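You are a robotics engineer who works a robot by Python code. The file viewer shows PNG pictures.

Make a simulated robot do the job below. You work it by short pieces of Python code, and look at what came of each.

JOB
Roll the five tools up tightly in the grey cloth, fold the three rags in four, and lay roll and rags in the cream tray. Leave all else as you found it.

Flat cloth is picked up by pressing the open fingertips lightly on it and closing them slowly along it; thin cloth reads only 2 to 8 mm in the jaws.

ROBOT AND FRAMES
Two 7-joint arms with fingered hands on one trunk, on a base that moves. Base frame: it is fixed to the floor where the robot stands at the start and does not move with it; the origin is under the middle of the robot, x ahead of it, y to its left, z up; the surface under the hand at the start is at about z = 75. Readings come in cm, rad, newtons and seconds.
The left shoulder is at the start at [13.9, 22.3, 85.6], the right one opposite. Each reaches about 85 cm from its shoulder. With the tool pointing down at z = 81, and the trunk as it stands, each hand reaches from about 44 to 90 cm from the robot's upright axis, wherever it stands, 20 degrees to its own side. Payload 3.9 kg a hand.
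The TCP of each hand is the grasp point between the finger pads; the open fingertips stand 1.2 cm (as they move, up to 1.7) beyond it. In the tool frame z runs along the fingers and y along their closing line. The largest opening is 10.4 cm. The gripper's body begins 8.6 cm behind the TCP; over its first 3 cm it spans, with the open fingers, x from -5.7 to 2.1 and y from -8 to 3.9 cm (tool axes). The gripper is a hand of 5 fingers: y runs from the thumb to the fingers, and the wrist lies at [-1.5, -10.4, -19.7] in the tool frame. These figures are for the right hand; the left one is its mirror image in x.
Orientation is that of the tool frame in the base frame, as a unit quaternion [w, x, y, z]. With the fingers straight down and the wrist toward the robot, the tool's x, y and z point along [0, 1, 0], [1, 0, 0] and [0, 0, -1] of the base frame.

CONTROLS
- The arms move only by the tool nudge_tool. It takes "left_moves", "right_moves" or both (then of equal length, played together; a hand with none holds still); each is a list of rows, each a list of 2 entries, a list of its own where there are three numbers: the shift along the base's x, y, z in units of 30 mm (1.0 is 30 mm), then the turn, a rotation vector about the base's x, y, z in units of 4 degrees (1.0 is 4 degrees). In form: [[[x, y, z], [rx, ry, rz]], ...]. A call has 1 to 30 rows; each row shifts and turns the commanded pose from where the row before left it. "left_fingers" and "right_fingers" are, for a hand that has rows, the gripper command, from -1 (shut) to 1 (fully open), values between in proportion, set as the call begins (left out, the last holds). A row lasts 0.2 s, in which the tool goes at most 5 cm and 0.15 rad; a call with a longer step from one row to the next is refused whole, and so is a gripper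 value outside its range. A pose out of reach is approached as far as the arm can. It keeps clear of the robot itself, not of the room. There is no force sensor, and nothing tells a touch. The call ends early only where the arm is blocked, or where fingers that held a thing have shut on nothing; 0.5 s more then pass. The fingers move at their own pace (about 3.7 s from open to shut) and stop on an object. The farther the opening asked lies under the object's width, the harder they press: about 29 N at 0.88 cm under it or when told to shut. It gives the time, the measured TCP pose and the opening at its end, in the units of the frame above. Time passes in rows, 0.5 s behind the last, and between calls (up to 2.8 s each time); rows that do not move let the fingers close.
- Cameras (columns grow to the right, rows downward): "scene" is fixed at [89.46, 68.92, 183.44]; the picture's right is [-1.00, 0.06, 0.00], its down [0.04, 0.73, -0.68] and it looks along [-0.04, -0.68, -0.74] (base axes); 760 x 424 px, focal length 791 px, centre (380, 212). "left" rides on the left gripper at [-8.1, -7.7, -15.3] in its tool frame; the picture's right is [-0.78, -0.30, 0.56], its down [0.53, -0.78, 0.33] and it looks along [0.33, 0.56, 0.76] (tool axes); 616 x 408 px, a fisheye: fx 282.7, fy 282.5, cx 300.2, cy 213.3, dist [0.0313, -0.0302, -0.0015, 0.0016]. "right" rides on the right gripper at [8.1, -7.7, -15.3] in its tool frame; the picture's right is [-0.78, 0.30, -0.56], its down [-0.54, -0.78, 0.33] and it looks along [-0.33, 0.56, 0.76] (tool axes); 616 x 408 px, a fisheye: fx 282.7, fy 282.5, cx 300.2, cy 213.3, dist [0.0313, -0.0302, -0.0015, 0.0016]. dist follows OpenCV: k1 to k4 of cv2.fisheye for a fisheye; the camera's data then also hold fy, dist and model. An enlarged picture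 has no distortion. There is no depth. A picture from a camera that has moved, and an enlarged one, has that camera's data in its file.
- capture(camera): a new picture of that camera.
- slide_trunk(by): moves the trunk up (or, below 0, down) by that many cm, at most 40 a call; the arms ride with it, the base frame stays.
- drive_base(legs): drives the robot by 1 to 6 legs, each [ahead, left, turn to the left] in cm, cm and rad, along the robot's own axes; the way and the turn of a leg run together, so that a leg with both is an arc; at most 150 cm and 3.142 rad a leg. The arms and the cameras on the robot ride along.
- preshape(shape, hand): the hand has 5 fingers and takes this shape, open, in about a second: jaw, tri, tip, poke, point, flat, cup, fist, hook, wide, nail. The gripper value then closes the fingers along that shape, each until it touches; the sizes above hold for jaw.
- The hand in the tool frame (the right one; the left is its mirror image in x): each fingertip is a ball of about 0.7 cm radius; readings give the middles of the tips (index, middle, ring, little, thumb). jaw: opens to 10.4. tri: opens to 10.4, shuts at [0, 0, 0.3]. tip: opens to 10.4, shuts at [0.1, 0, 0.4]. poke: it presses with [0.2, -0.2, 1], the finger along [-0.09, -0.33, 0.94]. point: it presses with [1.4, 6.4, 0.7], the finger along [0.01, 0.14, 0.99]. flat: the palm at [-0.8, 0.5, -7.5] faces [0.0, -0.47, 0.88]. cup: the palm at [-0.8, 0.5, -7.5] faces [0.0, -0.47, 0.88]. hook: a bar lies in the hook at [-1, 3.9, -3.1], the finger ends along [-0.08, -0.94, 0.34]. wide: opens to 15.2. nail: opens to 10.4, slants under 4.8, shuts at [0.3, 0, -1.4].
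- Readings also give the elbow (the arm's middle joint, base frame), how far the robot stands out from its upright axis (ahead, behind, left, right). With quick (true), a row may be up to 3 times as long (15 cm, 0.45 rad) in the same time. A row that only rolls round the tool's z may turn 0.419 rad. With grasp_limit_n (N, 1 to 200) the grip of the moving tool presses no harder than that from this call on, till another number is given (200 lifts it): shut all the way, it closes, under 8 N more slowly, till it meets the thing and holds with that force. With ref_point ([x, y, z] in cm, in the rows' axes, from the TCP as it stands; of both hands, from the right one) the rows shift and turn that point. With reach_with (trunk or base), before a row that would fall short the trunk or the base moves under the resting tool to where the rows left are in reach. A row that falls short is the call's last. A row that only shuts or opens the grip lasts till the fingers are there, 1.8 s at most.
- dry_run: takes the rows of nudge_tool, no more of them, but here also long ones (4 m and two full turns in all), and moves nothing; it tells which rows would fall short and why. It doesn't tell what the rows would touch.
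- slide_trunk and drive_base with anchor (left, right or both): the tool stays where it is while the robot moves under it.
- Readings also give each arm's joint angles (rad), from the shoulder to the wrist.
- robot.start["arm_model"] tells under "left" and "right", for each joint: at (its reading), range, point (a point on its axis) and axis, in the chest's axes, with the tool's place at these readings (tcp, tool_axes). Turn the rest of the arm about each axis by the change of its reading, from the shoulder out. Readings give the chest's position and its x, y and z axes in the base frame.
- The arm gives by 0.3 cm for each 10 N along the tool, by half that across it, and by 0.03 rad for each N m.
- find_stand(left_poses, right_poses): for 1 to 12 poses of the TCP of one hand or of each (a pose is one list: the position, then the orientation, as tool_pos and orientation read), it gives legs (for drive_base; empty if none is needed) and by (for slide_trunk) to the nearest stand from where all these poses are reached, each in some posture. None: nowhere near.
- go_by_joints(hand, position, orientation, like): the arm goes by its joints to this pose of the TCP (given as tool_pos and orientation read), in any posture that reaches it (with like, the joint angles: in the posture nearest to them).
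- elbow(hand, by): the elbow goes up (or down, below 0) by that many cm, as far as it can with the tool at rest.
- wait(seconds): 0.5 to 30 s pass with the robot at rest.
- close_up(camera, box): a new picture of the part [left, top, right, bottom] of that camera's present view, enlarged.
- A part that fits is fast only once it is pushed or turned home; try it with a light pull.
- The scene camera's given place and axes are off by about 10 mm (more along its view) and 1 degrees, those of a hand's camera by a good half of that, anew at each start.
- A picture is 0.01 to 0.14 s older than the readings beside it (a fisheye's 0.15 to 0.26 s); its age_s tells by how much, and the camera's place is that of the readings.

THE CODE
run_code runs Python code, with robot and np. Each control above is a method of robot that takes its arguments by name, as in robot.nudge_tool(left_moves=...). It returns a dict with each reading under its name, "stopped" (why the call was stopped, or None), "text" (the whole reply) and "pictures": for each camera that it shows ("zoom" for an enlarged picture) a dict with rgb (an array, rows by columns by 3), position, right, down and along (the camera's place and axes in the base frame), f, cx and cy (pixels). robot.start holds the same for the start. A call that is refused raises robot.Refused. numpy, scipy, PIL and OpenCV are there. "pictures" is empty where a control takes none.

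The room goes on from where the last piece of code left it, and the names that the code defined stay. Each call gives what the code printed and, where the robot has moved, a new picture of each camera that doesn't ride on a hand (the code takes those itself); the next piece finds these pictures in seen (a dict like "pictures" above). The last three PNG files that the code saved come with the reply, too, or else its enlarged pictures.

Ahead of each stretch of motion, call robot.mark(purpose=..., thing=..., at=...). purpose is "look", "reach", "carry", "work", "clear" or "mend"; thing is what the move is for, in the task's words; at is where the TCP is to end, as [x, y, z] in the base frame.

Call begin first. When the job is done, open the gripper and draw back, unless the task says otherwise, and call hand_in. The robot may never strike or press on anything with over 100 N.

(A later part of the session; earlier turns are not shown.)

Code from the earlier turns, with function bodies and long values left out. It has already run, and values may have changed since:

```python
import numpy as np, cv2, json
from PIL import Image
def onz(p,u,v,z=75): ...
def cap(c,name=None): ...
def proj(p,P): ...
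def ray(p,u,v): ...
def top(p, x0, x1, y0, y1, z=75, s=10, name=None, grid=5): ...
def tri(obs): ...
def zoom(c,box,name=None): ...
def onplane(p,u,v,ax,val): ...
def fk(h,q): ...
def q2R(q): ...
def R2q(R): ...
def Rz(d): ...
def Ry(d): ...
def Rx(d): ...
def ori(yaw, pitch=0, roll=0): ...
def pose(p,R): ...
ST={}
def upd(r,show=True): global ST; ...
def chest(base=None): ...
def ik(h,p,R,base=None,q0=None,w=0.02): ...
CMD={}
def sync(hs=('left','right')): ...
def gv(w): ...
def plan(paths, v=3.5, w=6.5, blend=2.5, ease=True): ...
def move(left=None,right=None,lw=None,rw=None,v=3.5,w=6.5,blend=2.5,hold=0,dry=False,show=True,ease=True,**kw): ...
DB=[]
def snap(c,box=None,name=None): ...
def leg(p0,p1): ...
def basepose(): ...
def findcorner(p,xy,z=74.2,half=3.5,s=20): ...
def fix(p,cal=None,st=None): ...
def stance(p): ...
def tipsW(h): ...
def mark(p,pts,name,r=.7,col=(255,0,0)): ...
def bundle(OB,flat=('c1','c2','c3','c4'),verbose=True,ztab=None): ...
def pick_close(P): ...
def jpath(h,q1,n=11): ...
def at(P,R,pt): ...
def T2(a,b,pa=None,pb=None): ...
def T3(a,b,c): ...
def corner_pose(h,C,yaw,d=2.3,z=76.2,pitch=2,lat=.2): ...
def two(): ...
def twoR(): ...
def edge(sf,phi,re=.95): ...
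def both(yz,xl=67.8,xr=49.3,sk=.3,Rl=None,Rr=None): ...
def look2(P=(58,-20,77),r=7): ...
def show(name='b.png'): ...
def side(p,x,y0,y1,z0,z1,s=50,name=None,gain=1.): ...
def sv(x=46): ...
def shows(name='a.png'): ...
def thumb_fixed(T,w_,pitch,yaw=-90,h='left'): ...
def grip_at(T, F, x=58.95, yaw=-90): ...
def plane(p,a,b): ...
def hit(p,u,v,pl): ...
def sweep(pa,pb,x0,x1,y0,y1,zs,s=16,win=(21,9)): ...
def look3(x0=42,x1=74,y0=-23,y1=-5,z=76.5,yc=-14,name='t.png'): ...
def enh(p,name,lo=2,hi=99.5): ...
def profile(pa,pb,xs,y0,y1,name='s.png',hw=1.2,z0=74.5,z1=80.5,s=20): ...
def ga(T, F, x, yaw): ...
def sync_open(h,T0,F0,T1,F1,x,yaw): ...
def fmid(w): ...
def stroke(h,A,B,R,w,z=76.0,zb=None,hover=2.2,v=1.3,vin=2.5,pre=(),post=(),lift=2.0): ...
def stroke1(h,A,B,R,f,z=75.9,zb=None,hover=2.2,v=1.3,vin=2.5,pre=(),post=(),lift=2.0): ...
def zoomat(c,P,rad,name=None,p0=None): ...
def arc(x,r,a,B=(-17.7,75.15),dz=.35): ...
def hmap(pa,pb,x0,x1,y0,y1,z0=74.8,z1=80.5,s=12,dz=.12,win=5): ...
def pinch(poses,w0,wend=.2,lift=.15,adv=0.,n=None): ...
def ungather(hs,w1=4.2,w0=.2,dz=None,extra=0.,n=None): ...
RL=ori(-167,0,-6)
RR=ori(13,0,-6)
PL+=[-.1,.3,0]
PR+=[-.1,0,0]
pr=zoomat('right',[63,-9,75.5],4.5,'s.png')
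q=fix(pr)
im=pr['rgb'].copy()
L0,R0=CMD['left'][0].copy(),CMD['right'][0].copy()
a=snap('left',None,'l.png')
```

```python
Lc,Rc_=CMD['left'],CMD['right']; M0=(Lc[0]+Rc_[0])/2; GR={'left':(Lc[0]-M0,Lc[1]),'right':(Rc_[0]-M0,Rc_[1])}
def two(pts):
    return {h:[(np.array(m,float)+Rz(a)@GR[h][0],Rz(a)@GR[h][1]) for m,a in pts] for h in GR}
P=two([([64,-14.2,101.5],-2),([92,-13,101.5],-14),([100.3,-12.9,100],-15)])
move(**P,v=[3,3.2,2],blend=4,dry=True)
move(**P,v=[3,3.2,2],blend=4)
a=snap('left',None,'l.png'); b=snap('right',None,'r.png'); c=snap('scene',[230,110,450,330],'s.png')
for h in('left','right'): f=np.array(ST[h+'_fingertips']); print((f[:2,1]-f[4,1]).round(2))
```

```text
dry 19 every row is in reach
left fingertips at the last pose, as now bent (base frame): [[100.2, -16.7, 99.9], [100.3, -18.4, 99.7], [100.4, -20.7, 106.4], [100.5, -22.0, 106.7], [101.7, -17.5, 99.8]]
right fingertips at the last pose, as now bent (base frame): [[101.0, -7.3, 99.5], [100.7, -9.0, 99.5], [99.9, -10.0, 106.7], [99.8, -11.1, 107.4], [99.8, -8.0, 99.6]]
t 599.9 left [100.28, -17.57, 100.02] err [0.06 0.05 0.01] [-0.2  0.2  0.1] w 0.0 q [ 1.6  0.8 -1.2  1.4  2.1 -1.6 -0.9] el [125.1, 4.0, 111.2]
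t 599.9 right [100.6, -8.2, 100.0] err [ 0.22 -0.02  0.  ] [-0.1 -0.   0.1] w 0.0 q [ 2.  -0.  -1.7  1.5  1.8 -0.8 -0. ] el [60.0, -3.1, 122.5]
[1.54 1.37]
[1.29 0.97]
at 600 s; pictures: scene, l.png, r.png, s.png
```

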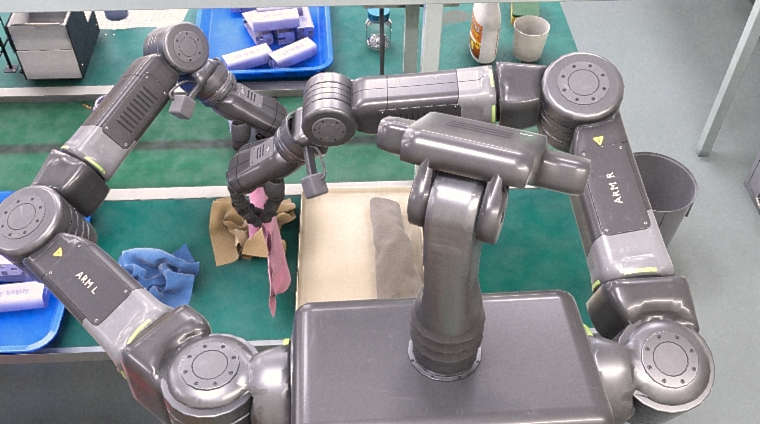

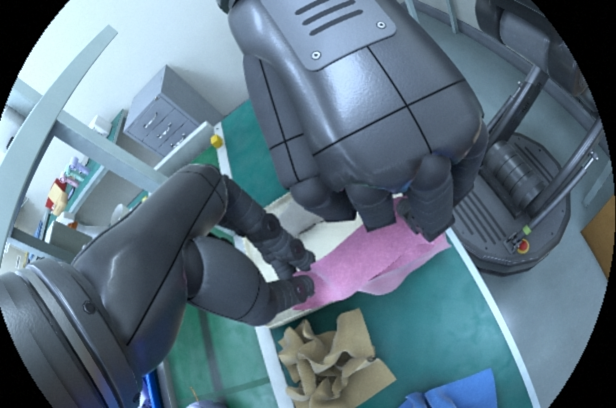

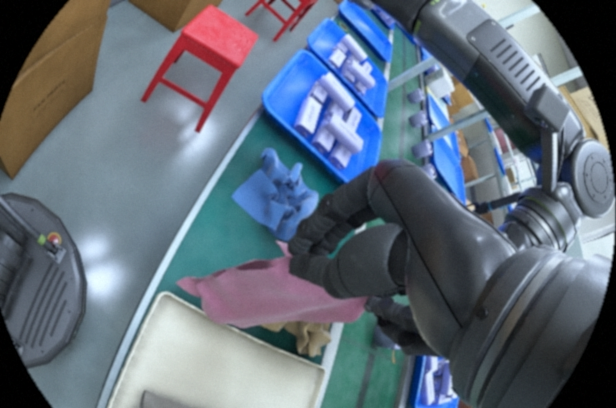

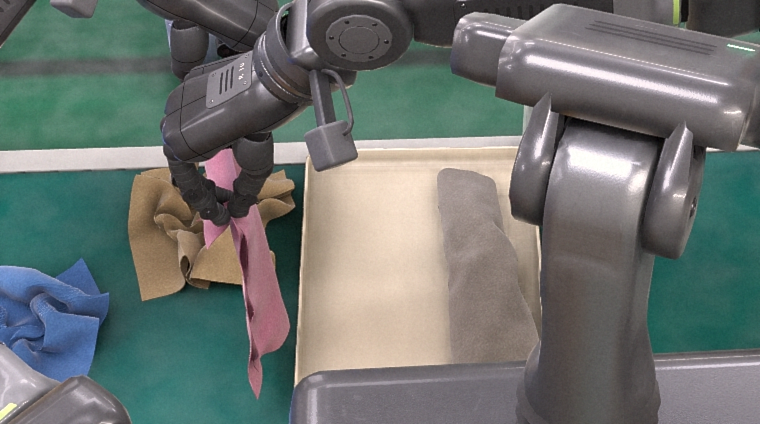

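```python
b2=snap('right',[120,230,330,408],'r.png'); c2=snap('scene',[240,230,340,330],'s.png')
Image.fromarray(top(fix(b),78,104,-38,0,77.3,18,None,2)).save('l.png')
```

```text
at 602 s; pictures: r.png, s.png, l.png
```

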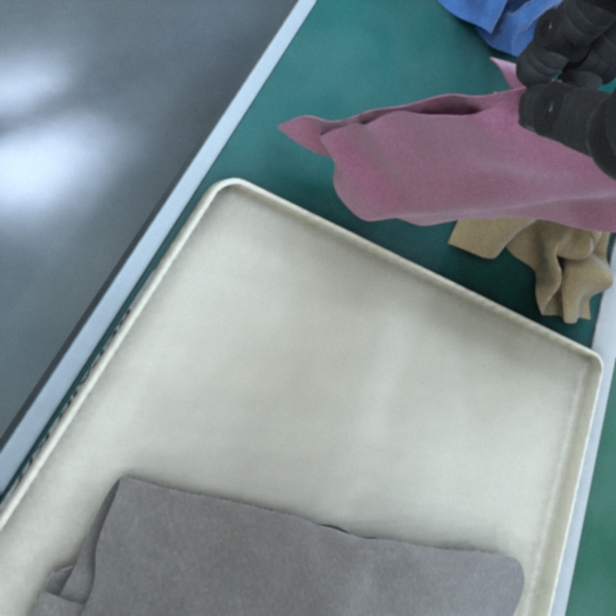

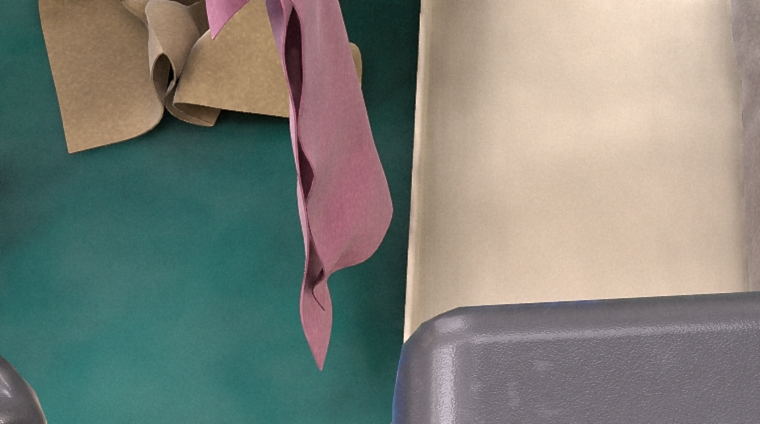

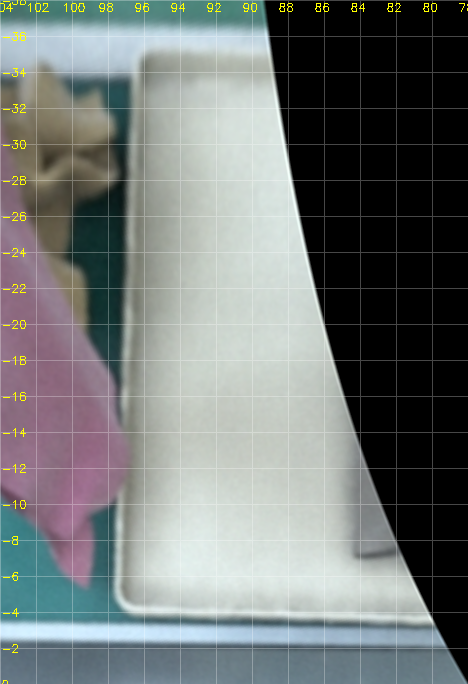

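```python
print(tri([(fix(b2),278,127),(fix(c2),322,371)]))
print(tri([(fix(b2),321,137),(fix(c2),324,310)]))
print(tri([(fix(b2),368,221),(fix(c2),393,212)]))
print(tri([(fix(b2),490,58),(fix(c2),213,38)]))
print(onz(fix(b2),122,477,77.5),onz(fix(b2),122,477,78.5))
```

```text
(array([100.49,  -5.15,  79.15]), [0.01, 0.01])
(array([100.55,  -7.17,  80.37]), [0.2, 0.2])
(array([ 97.89, -12.26,  79.5 ]), [0.03, 0.03])
(array([102.87,  -7.89,  95.3 ]), [0.07, 0.07])
[84.41 -7.18 77.5 ] [84.62 -6.93 78.5 ]
at 602 s; pictures: none, as the robot has not moved
```

```python
robot.mark(purpose='work',thing='pink rag: second fold in the cream tray',at=[85,-14,86.5])
P=two([([100.9,-14.1,96.5],-15),([96.5,-14.1,93.3],-15),([90,-14.0,89],-15),([85,-13.9,86.3],-15)])
move(**P,v=[1.5,1.8,2,1.6],blend=1.5)
a=snap('left',None,'l.png'); b=snap('right',[180,170,400,370],'r.png'); c=snap('scene',[270,170,440,330],'s.png')
```

```text
t 605.1 left [84.89, -18.54, 86.31] err [-0.03  0.08  0.  ] [-0.1 -0.1  0. ] w 0.0 q [ 1.4  0.5 -1.3  1.4  1.8 -1.2 -0.8] el [116.6, -0.7, 104.9]
t 605.1 right [85.25, -9.2, 86.23] err [ 0.17 -0.02 -0.06] [-0.2 -0.1  0.1] w 0.0 q [ 1.8  0.4 -1.9  1.9  1.5 -0.6 -0.1] el [46.7, -2.5, 116.1]
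at 605 s; pictures: scene, l.png, r.png, s.png
```

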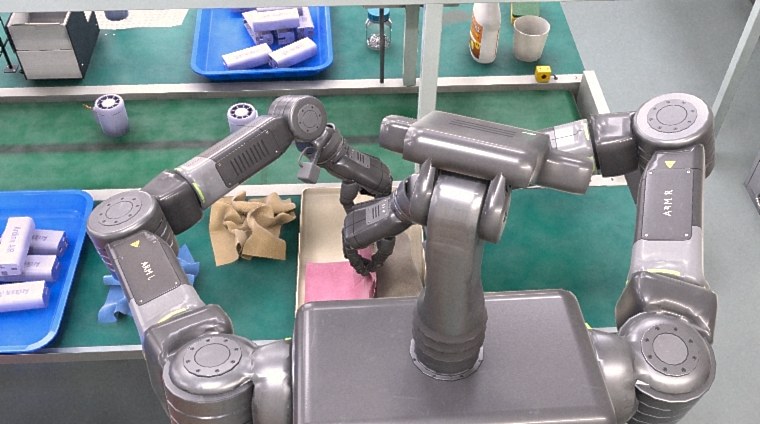

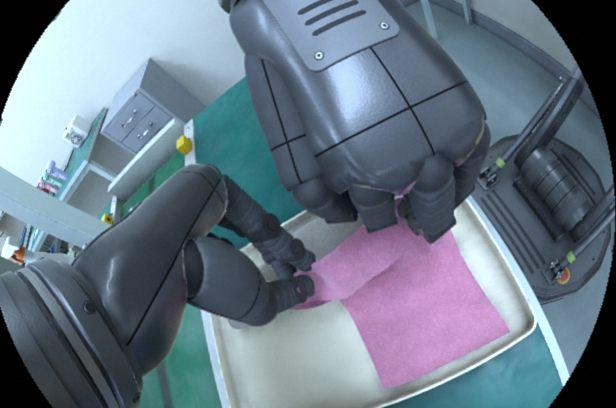

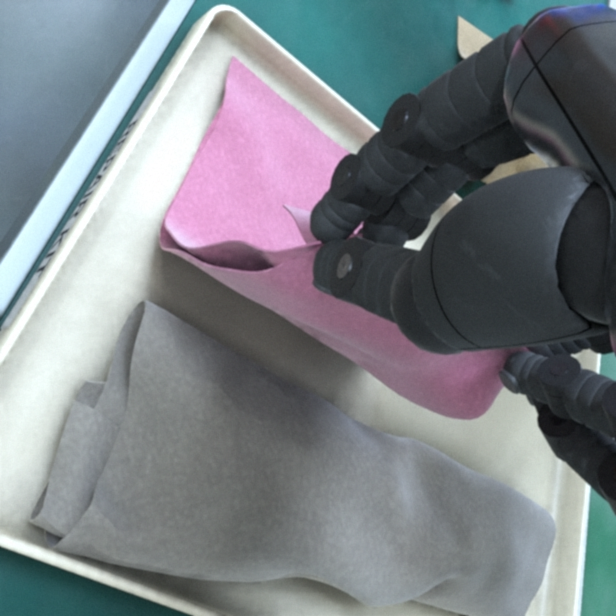

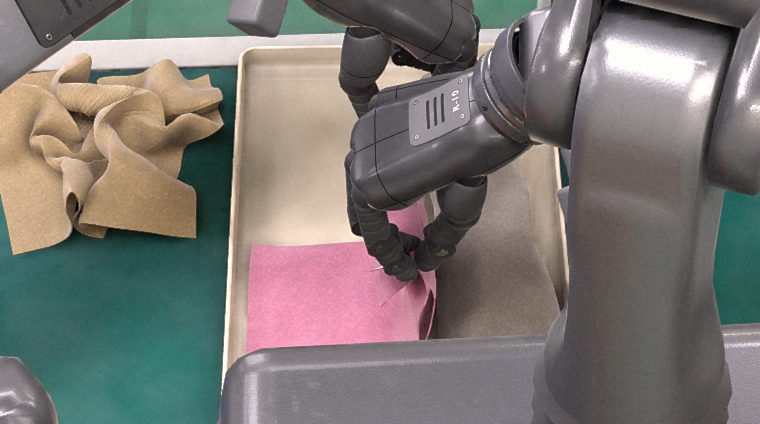

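```python
Image.fromarray(top(fix(a),80,100,-24,-2,75.9,28,None,2)).save('l.png')
a2=zoomat('left',[91,-12,76],7,'s.png')
print(onz(fix(a),385,389,76),onz(fix(a),510,333,76),onz(fix(b),235,57,76),onz(fix(c),252,244,76))
print(onz(fix(b),163,245,77),onz(fix(b),163,245,78))
b2=zoomat('right',[86,-10,84],4,'r.png')
```

```text
[ 95.54 -18.81  76.  ] [96.51 -6.81 76.  ] [96.06 -6.47 76.  ] [ 95.78 -18.76  76.  ]
[86.02 -6.95 77.  ] [85.64 -6.61 78.  ]
at 605 s; pictures: l.png, s.png, r.png
```

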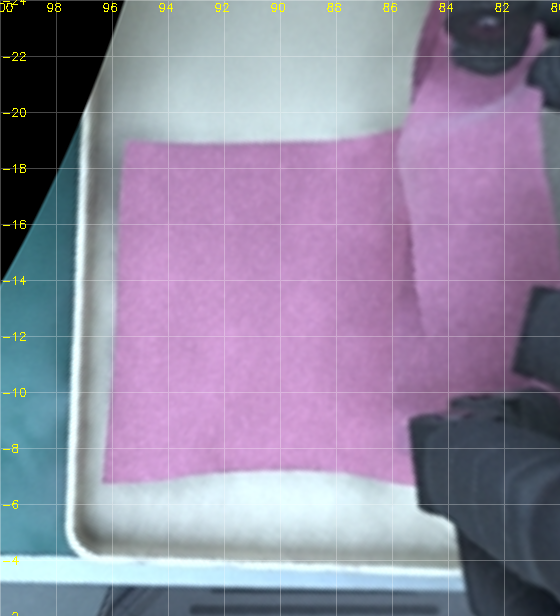

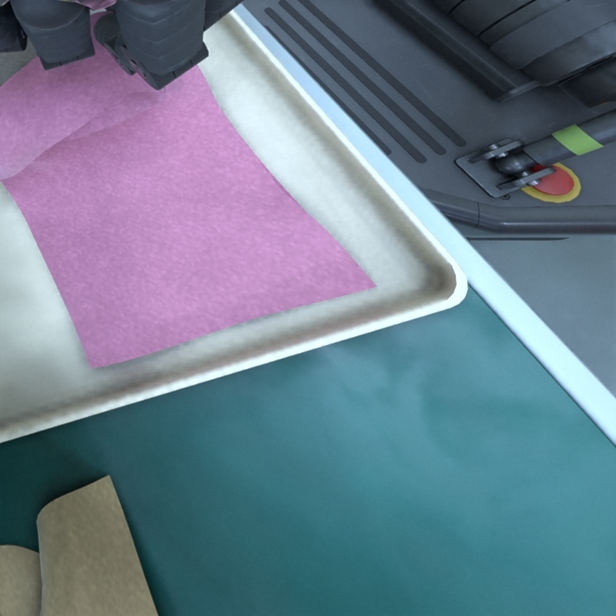

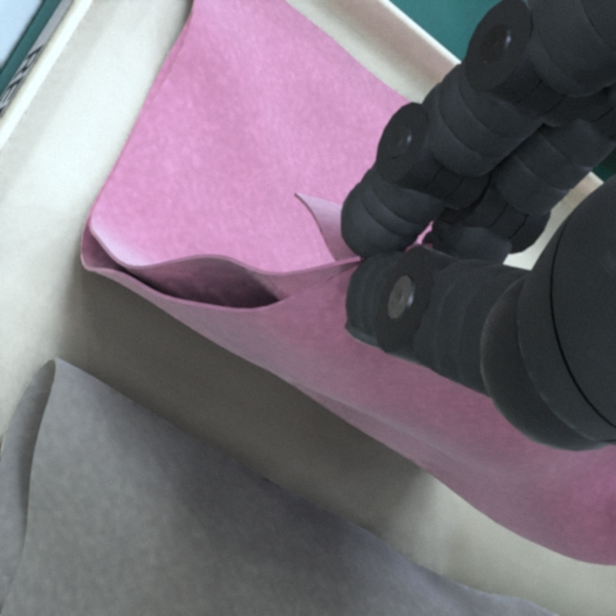

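```python
c2=snap('scene',[335,235,385,295],'s.png'); a2=zoomat('left',[87,-14,84],6,'l.png')
print(tri([(fix(b2),296,194),(fix(c),378,305)]),tri([(fix(b2),296,194),(fix(c),371,271)]))
print(tipsW('right')[[0,1,4]],tipsW('left')[[0,1,4]])
```

```text
(array([87.83, -8.93, 81.56]), [0.08, 0.08]) (array([87.81, -9.34, 82.85]), [1.11, 1.11])
[[ 85.95  -8.38  85.8 ]
 [ 85.57 -10.04  85.88]
 [ 84.64  -9.03  85.88]] [[ 85.   -17.65  86.13]
 [ 85.11 -19.37  85.94]
 [ 86.52 -18.43  86.01]]
at 605 s; pictures: s.png, l.png
```

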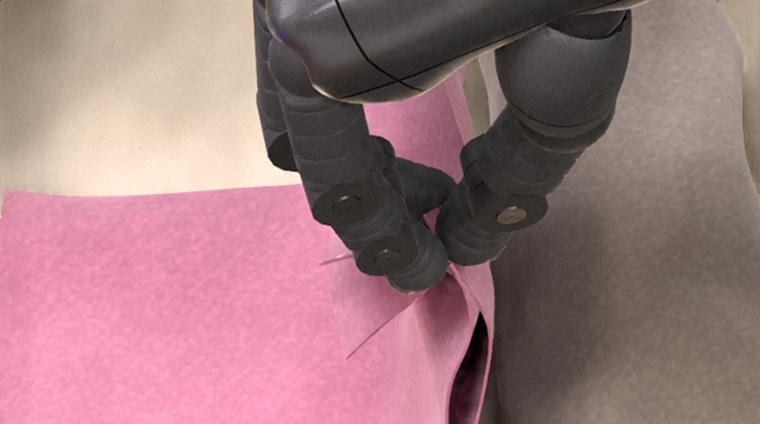

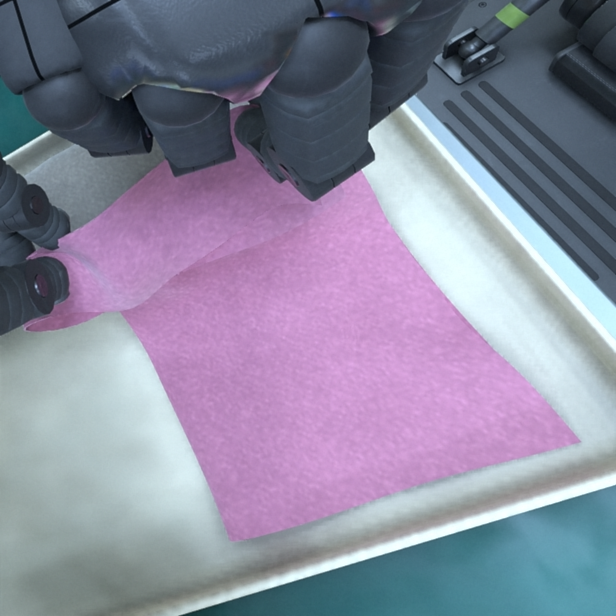

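```python
P=two([([88.8,-13.3,85.0],-14),([92.4,-12.8,82.2],-13),([92.2,-12.8,80.8],-13),([90.3,-12.8,78.3],-13)])
robot.mark(purpose='work',thing='pink rag: second fold in the cream tray',at=[90.3,-12.8,78.3])
move(**P,v=[1.6,1.6,1,1],blend=.8)
a=snap('left',[260,170,520,408],'l.png'); b=snap('right',[200,170,400,370],'r.png'); c=snap('scene',[290,220,400,310],'s.png')
```

```text
t 608.3 left [90.44, -17.39, 78.3] err [ 0.05  0.13 -0.01] [0.  0.1 0.3] w 0.0 q [ 1.2  0.6 -1.4  1.4  1.8 -1.1 -0.9] el [120.1, 2.5, 101.4]
t 608.3 right [90.44, -8.07, 78.22] err [ 0.23  0.01 -0.08] [-0.   0.1 -0.3] w 0.0 q [ 1.6  0.2 -2.   1.7  1.3 -0.5  0. ] el [52.8, -4.4, 111.3]
at 608 s; pictures: scene, l.png, r.png, s.png
```

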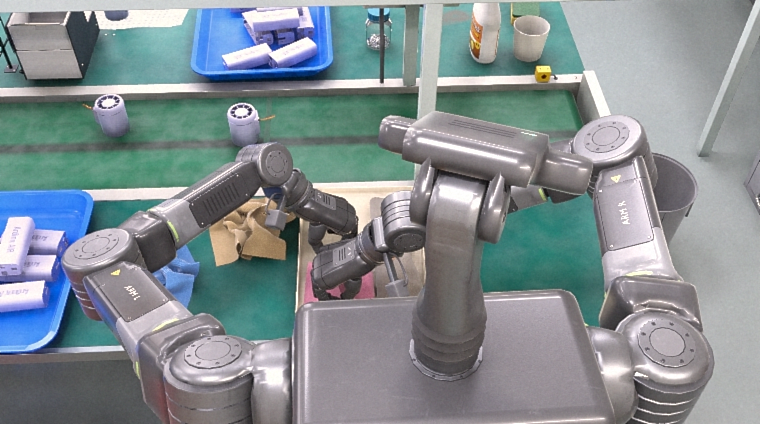

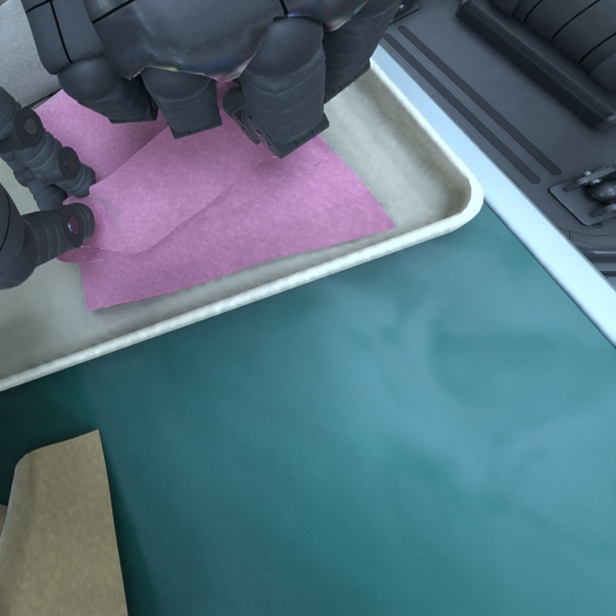

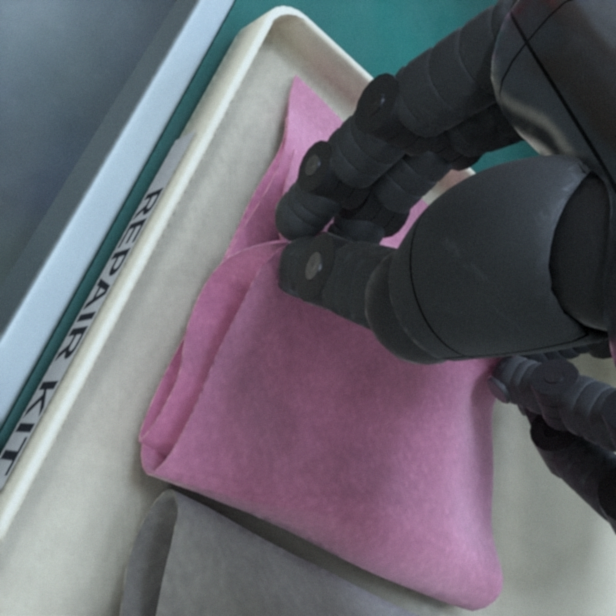

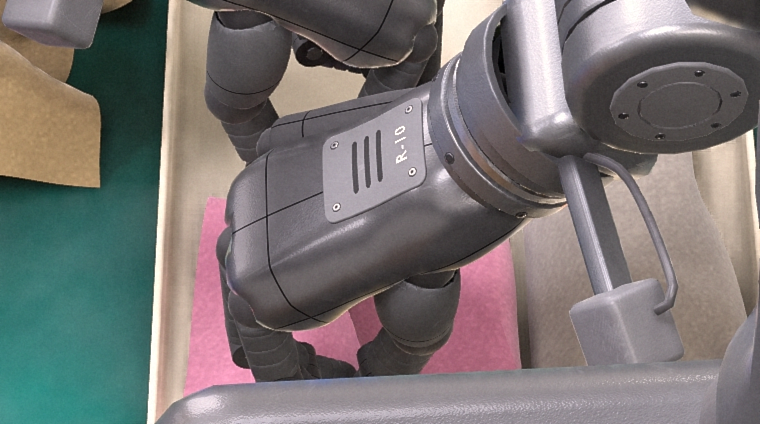

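```python
a2=zoomat('left',[93,-12,76.3],4.5,'l.png')
Image.fromarray(top(fix(a),82,100,-22,-3,76.3,32,None,2)).save('s.png')
Image.fromarray(top(fix(b),80,100,-22,-3,77,32,None,2)).save('r.png')
```

```text
at 608 s; pictures: l.png, s.png, r.png
```

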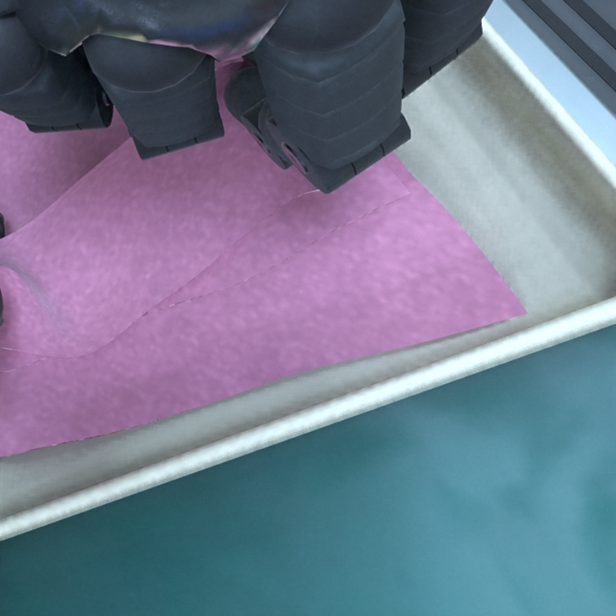

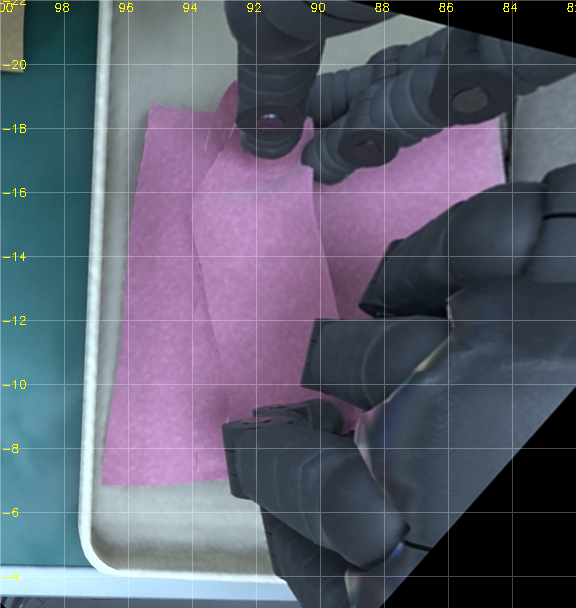

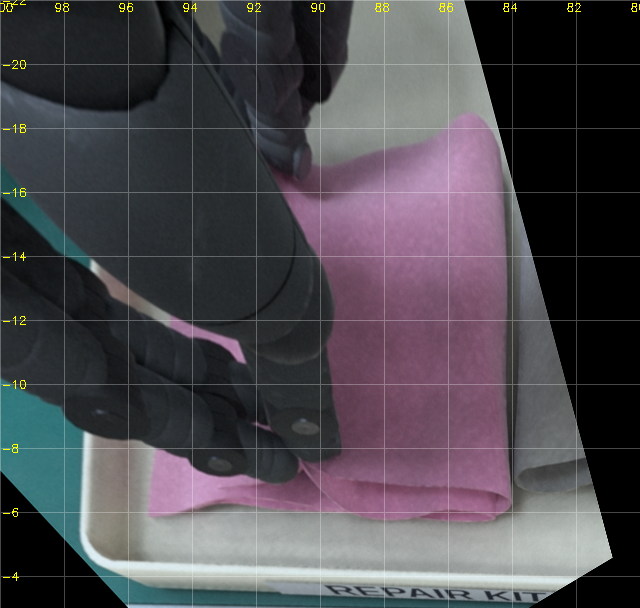

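```python
def ungather(sg,w1=4.2,w0=.2,n=None,hold=1):
    n=n or max(2,int(round((w1-w0)/2.8/.2)))
    a={}
    for h in sg:
        u=CMD[h][1][:,1].copy(); u[2]=0; u/=np.linalg.norm(u); ad=sg[h]*(w1-w0)/2
        rows=[[(u*ad/n/3).tolist(),[0,0,0]]]*n+[[[0,0,0],[0,0,0]]]*hold
        a[h+'_moves']=rows; a[h+'_fingers']=gv(w1); CMD[h]=(CMD[h][0]+u*ad,CMD[h][1])
    r=upd(robot.nudge_tool(**a),False)
    for h in sg: print(h,ST[h+'_tool_pos'],(np.array(ST[h+'_tool_pos'])-CMD[h][0]).round(2),'w',ST[h+'_grip_width'],tipsW(h)[[0,1,4]].round(2).tolist(),r['stopped'])
robot.mark(purpose='clear',thing='pink rag: let go and smooth the pinch flat',at=[92,-12.8,77.2])
P=two([([90.1,-12.8,77.2],-13)])
move(**P,v=.6)
print(tipsW('right')[[0,1,4]],tipsW('left')[[0,1,4]])
ungather({'left':-1,'right':1},3.6)
a=snap('left',[240,170,500,408],'l.png'); b=snap('right',[200,170,400,370],'r.png'); c=snap('scene',[290,220,400,310],'s.png')
```

```text
t 609.2 left [90.2, -17.39, 77.28] err [0.01 0.13 0.07] [0.  0.1 0.3] w 0.0 q [ 1.2  0.6 -1.4  1.4  1.8 -1.1 -0.9] el [119.8, 2.5, 100.9]
t 609.2 right [90.24, -8.06, 77.11] err [ 0.23  0.02 -0.09] [-0.   0.1 -0.3] w 0.0 q [ 1.6  0.2 -2.   1.7  1.3 -0.5  0. ] el [52.8, -4.3, 110.5]
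[[90.91 -7.22 76.68]
 [90.58 -8.89 76.75]
 [89.73 -7.86 76.77]] [[ 90.27 -16.5   77.1 ]
 [ 90.45 -18.21  76.91]
 [ 91.82 -17.22  76.97]]
left [91.82, -17.46, 77.23] [-0.07  0.06  0.02] w 3.63 [[89.3, -16.54, 76.92], [89.35, -18.34, 76.73], [94.41, -17.44, 76.93]] None
right [91.72, -8.03, 77.18] [ 0.01  0.05 -0.02] w 3.69 [[94.24, -7.2, 76.61], [94.25, -8.99, 76.86], [89.11, -8.05, 76.95]] None
at 611 s; pictures: scene, l.png, r.png, s.png
```

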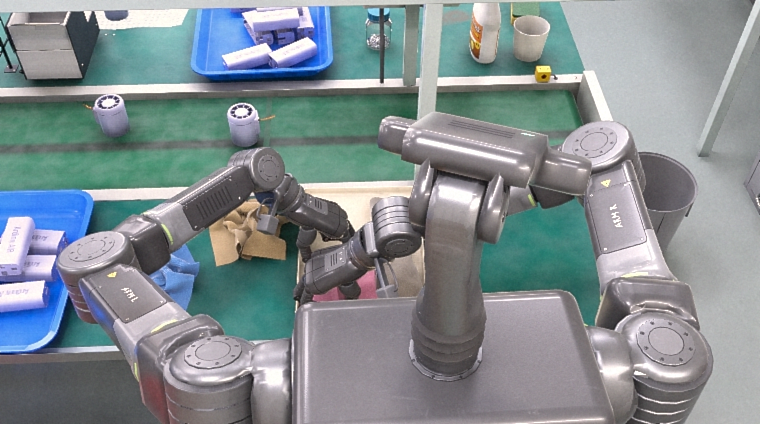

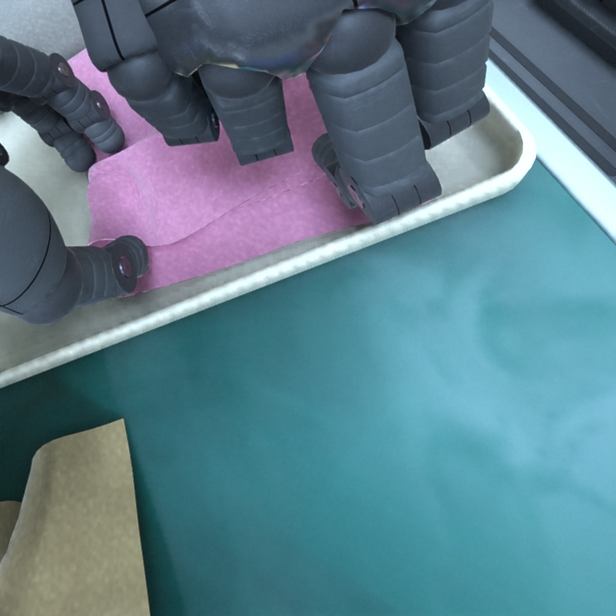

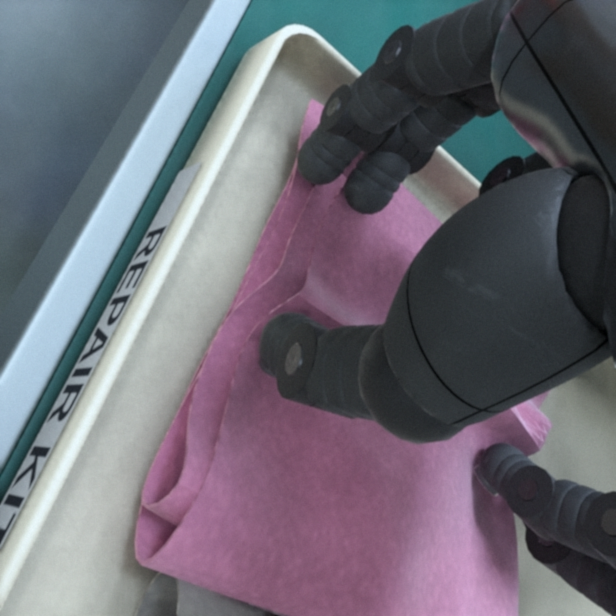

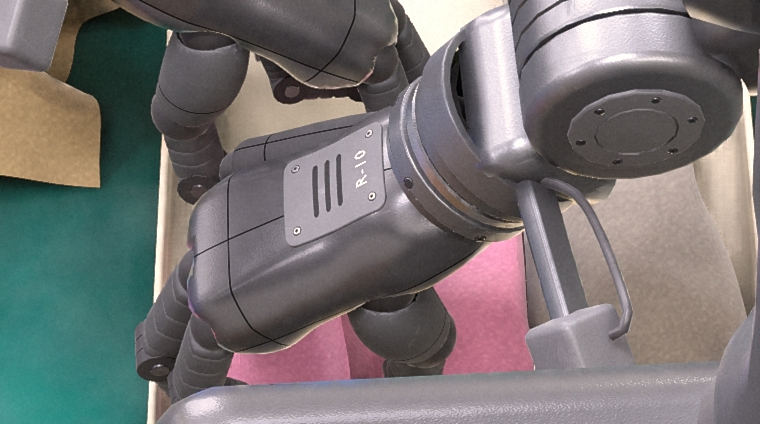

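```python
robot.mark(purpose='clear',thing='pink rag',at=[93,-18,82])
L0,R0=CMD['left'][0].copy(),CMD['right'][0].copy()
move(left=[(L0+[0,0,2.5],None),(L0+[1,-.5,4.5],None)],right=[(R0+[0,0,2.5],None),(R0+[-6,2.5,6],None)],v=[1.5,2.5])
a=zoomat('left',[91,-12.5,76.5],7,'l.png'); b=zoomat('right',[91,-12.5,76.5],7,'r.png'); c=snap('scene',[290,230,400,310],'s.png')
```

```text
t 613.0 left [92.74, -17.96, 81.74] err [-0.15  0.06  0.03] [0.  0.2 0.2] w 3.64 q [ 1.3  0.7 -1.3  1.4  1.9 -1.2 -0.9] el [121.6, 2.7, 103.2]
t 613.0 right [85.68, -5.5, 83.17] err [-0.03  0.08 -0.03] [-0.2  0.   0.2] w 3.69 q [ 1.8  0.4 -2.   2.   1.3 -0.5  0.1] el [47.4, -2.9, 115.1]
at 613 s; pictures: scene, l.png, r.png, s.png
```

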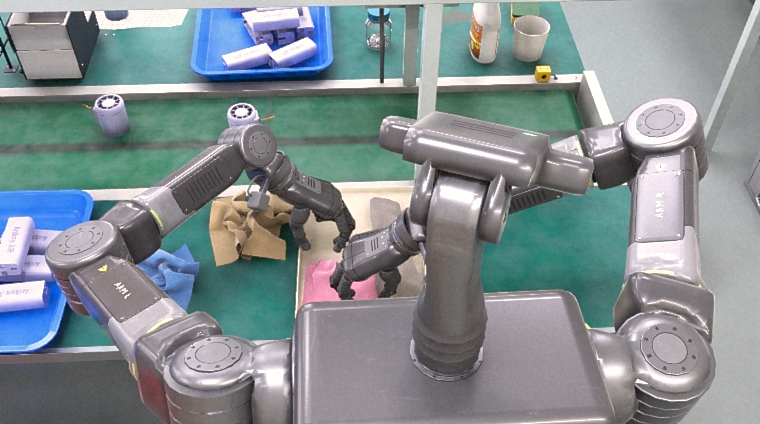

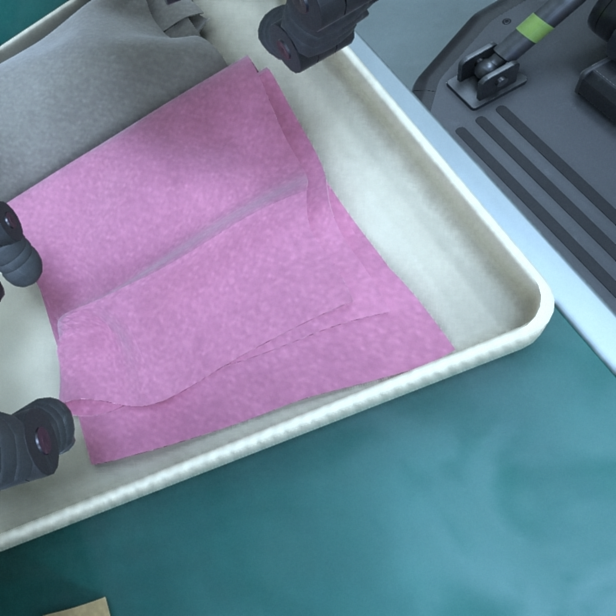

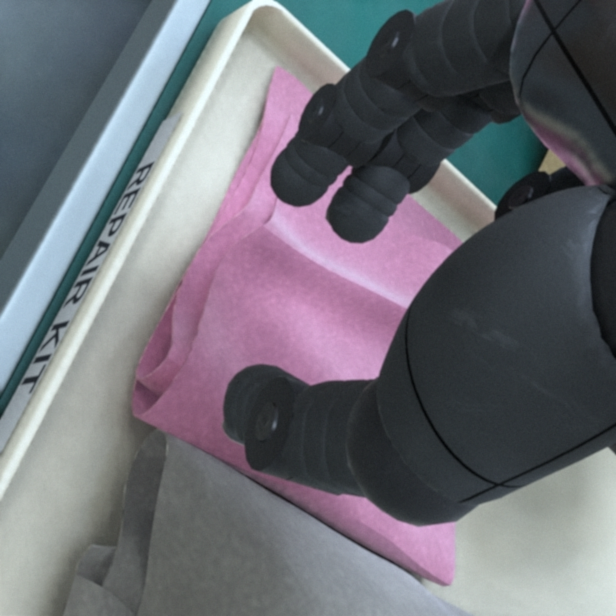

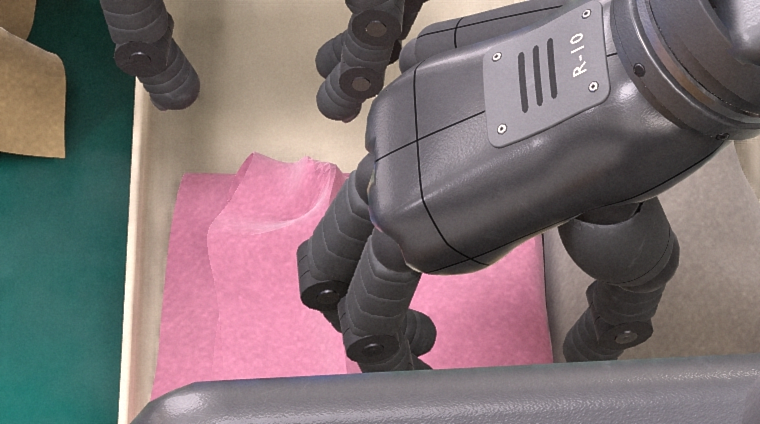

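```python
im=top(fix(a),82,99,-22,-3,76.2,40,None,2)
g=cv2.cvtColor(im,cv2.COLOR_RGB2LAB); g[...,0]=cv2.createCLAHE(4,(4,4)).apply(g[...,0]); Image.fromarray(cv2.cvtColor(g,cv2.COLOR_LAB2RGB)).save('l.png')
a2=zoomat('left',[92,-17,76.5],3,'r.png'); c2=snap('scene',[305,245,350,280],'s.png')
```

```text
at 613 s; pictures: l.png, r.png, s.png
```

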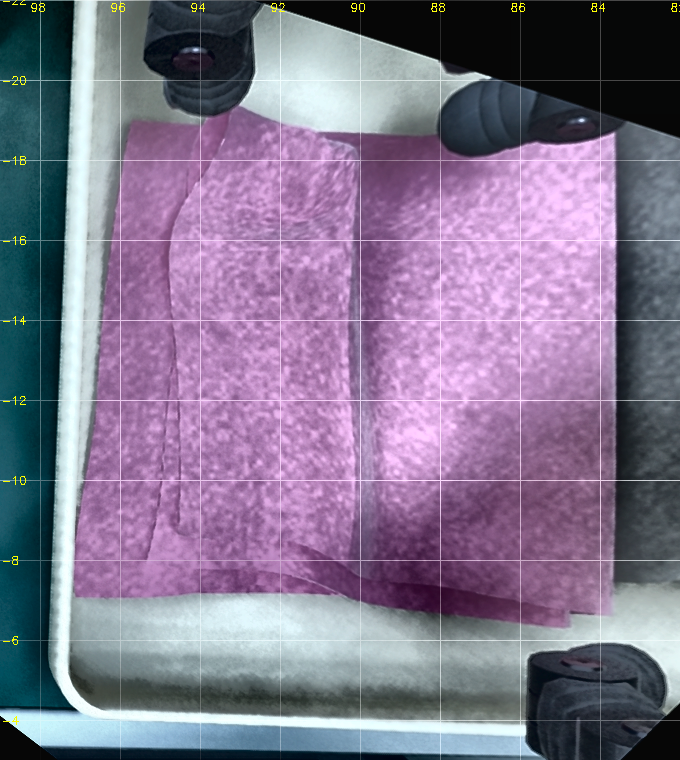

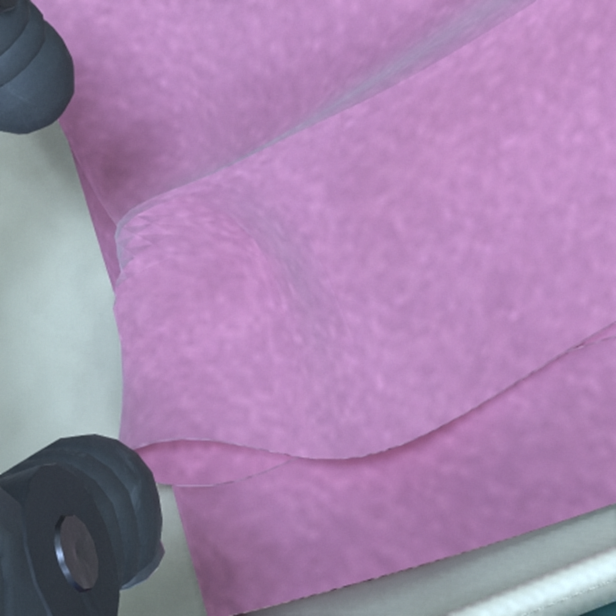

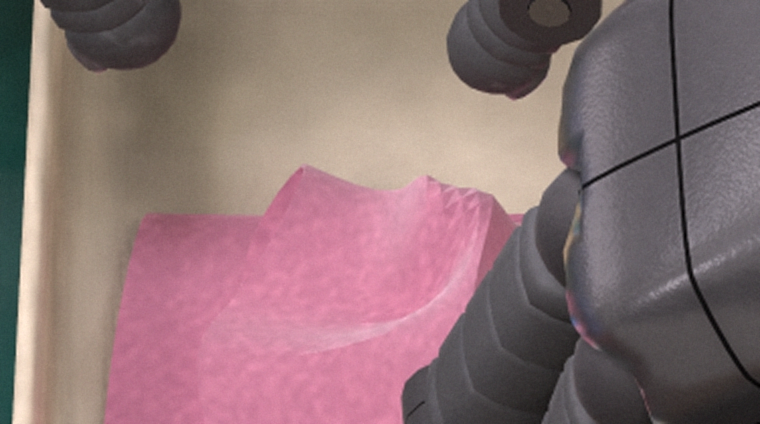

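```python
RL2=ori(-180,4,-6); RR2=ori(0,-4,-4)
fl=np.array(ST['left_fingertips'])[4]; fr=np.array(ST['right_fingertips'])[0]
pL,vs=stroke1('left',(91.9,-17.0),(93.9,-17.1),RL2,fl,z=76.35,hover=2.0,v=.7,lift=3.0)
pR,vs=stroke1('right',(92.6,-8.05),(94.5,-7.8),RR2,fr,z=76.45,hover=2.0,v=.7,lift=3.0)
print([p.round(2) for p,_ in pL],[p.round(2) for p,_ in pR])
robot.mark(purpose='work',thing='pink rag: smooth the upper half flat',at=pL[2][0].tolist())
move(left=pL[:3],right=pR[:3],v=vs[:3],blend=.3)
print(tipsW('right')[[0,1,4]],tipsW('left')[[0,1,4]])
a=snap('left',[240,170,500,408],'l.png'); b=snap('right',[200,170,400,370],'r.png')
```

```text
[array([ 89.34, -17.02,  78.92]), array([ 89.34, -17.02,  76.92]), array([ 91.34, -17.12,  76.92]), array([ 91.34, -17.12,  79.92])] [array([90.12, -8.9 , 79.13]), array([90.12, -8.9 , 77.13]), array([92.02, -8.65, 77.13]), array([92.02, -8.65, 80.13])]
t 615.2 left [91.25, -17.05, 77.0] err [-0.09  0.07  0.08] [ 0.  -0.3 -0.1] w 3.64 q [ 1.2  0.7 -1.3  1.4  1.9 -1.1 -1. ] el [121.1, 3.4, 100.5]
t 615.2 right [92.08, -8.58, 77.05] err [ 0.06  0.07 -0.08] [-0.1 -0.2  0.2] w 3.69 q [ 1.6  0.1 -2.   1.6  1.5 -0.5 -0.1] el [55.9, -4.7, 111.0]
[[94.56 -7.72 76.35]
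 [94.53 -9.5  76.54]
 [89.46 -8.6  76.99]] [[ 88.72 -16.12  76.85]
 [ 88.76 -17.92  76.66]
 [ 93.82 -17.04  76.54]]
at 615 s; pictures: scene, l.png, r.png
```

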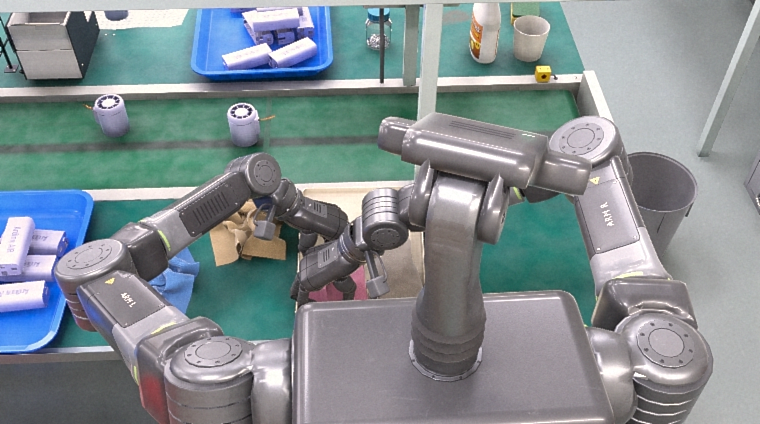

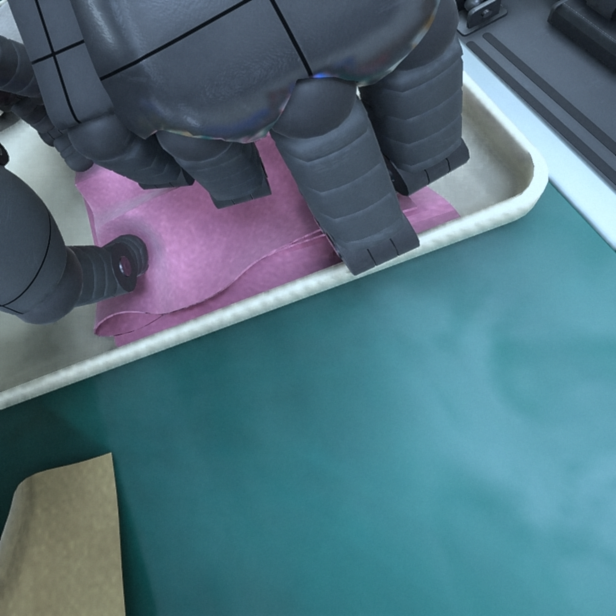

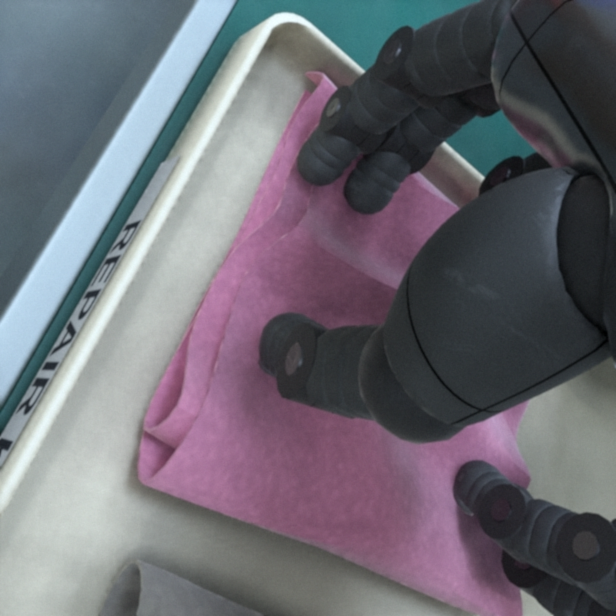

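```python
robot.mark(purpose='clear',thing='pink rag',at=[93,-18,82])
L0,R0=CMD['left'][0].copy(),CMD['right'][0].copy()
move(left=[(L0+[0,0,2.5],None),(L0+[1,-1.5,5],None)],right=[(R0+[0,0,2.5],None),(R0+[-7,3,6],None)],v=[1.5,2.5])
a=zoomat('left',[91,-12.5,76.5],7,'l.png'); b=zoomat('right',[91,-12.5,76.5],7,'r.png'); c=snap('scene',[290,230,400,310],'s.png')
```

```text
t 617.0 left [92.23, -18.53, 81.96] err [-0.11  0.09  0.04] [ 0.  -0.3 -0.1] w 3.64 q [ 1.3  0.7 -1.3  1.4  1.9 -1.2 -1. ] el [121.4, 2.8, 102.6]
t 617.0 right [84.99, -5.56, 83.12] err [-0.03  0.09 -0.01] [-0.2 -0.3  0.2] w 3.69 q [ 1.8  0.4 -2.   1.9  1.5 -0.6  0. ] el [48.1, -3.1, 115.8]
at 617 s; pictures: scene, l.png, r.png, s.png
```

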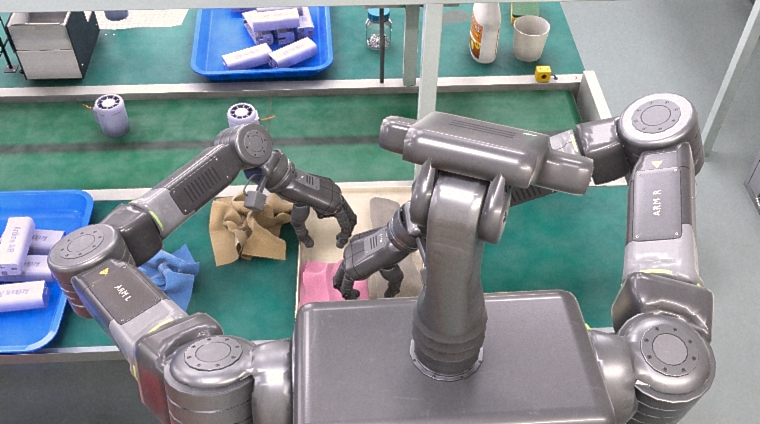

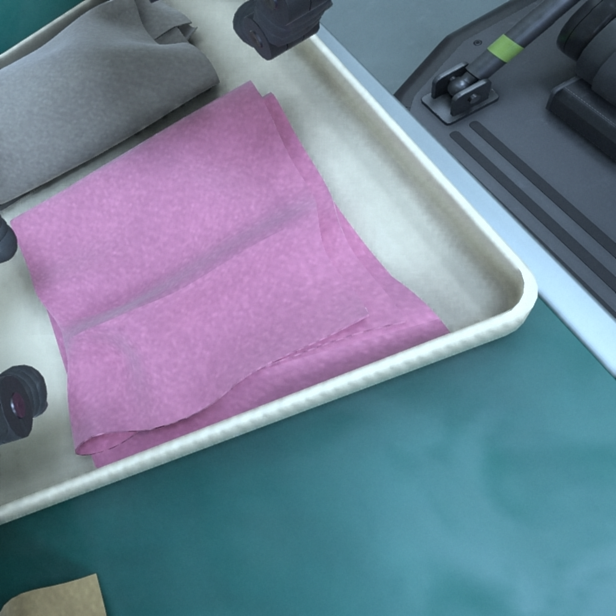

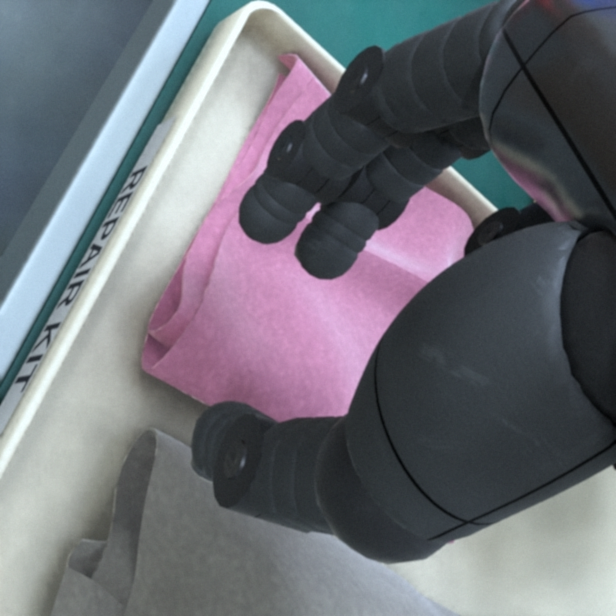

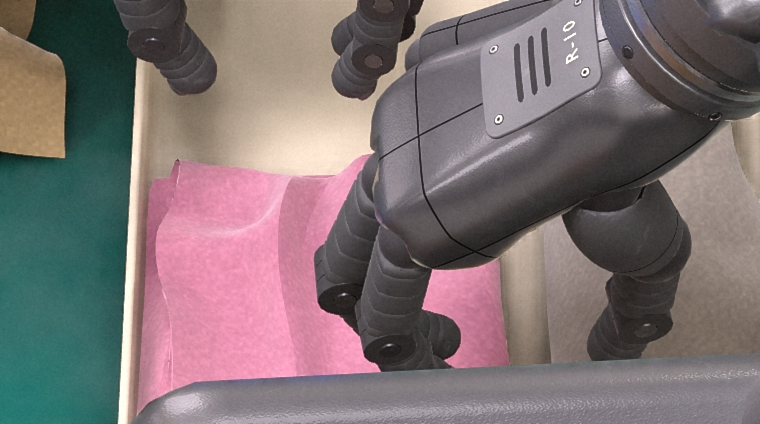

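```python
a=snap('left',None,'l.png'); c=snap('scene',[195,185,305,285],'s.png')
olds=[(p['id'],p['cam'],p['rgb'].shape) for p in DB[-60:] if p['cam']=='scene']
print(olds)
a2=zoomat('left',[106,-24,76],8,'r.png')
```

```text
[(565, 'scene', (424, 760, 3)), (568, 'scene', (424, 760, 3)), (571, 'scene', (424, 760, 3)), (574, 'scene', (424, 760, 3)), (590, 'scene', (424, 760, 3)), (593, 'scene', (424, 760, 3)), (595, 'scene', (424, 760, 3)), (598, 'scene', (424, 760, 3)), (601, 'scene', (424, 760, 3)), (605, 'scene', (424, 760, 3)), (609, 'scene', (424, 760, 3)), (612, 'scene', (424, 760, 3)), (614, 'scene', (424, 760, 3)), (619, 'scene', (424, 760, 3)), (621, 'scene', (424, 760, 3))]
at 617 s; pictures: l.png, s.png, r.png
```

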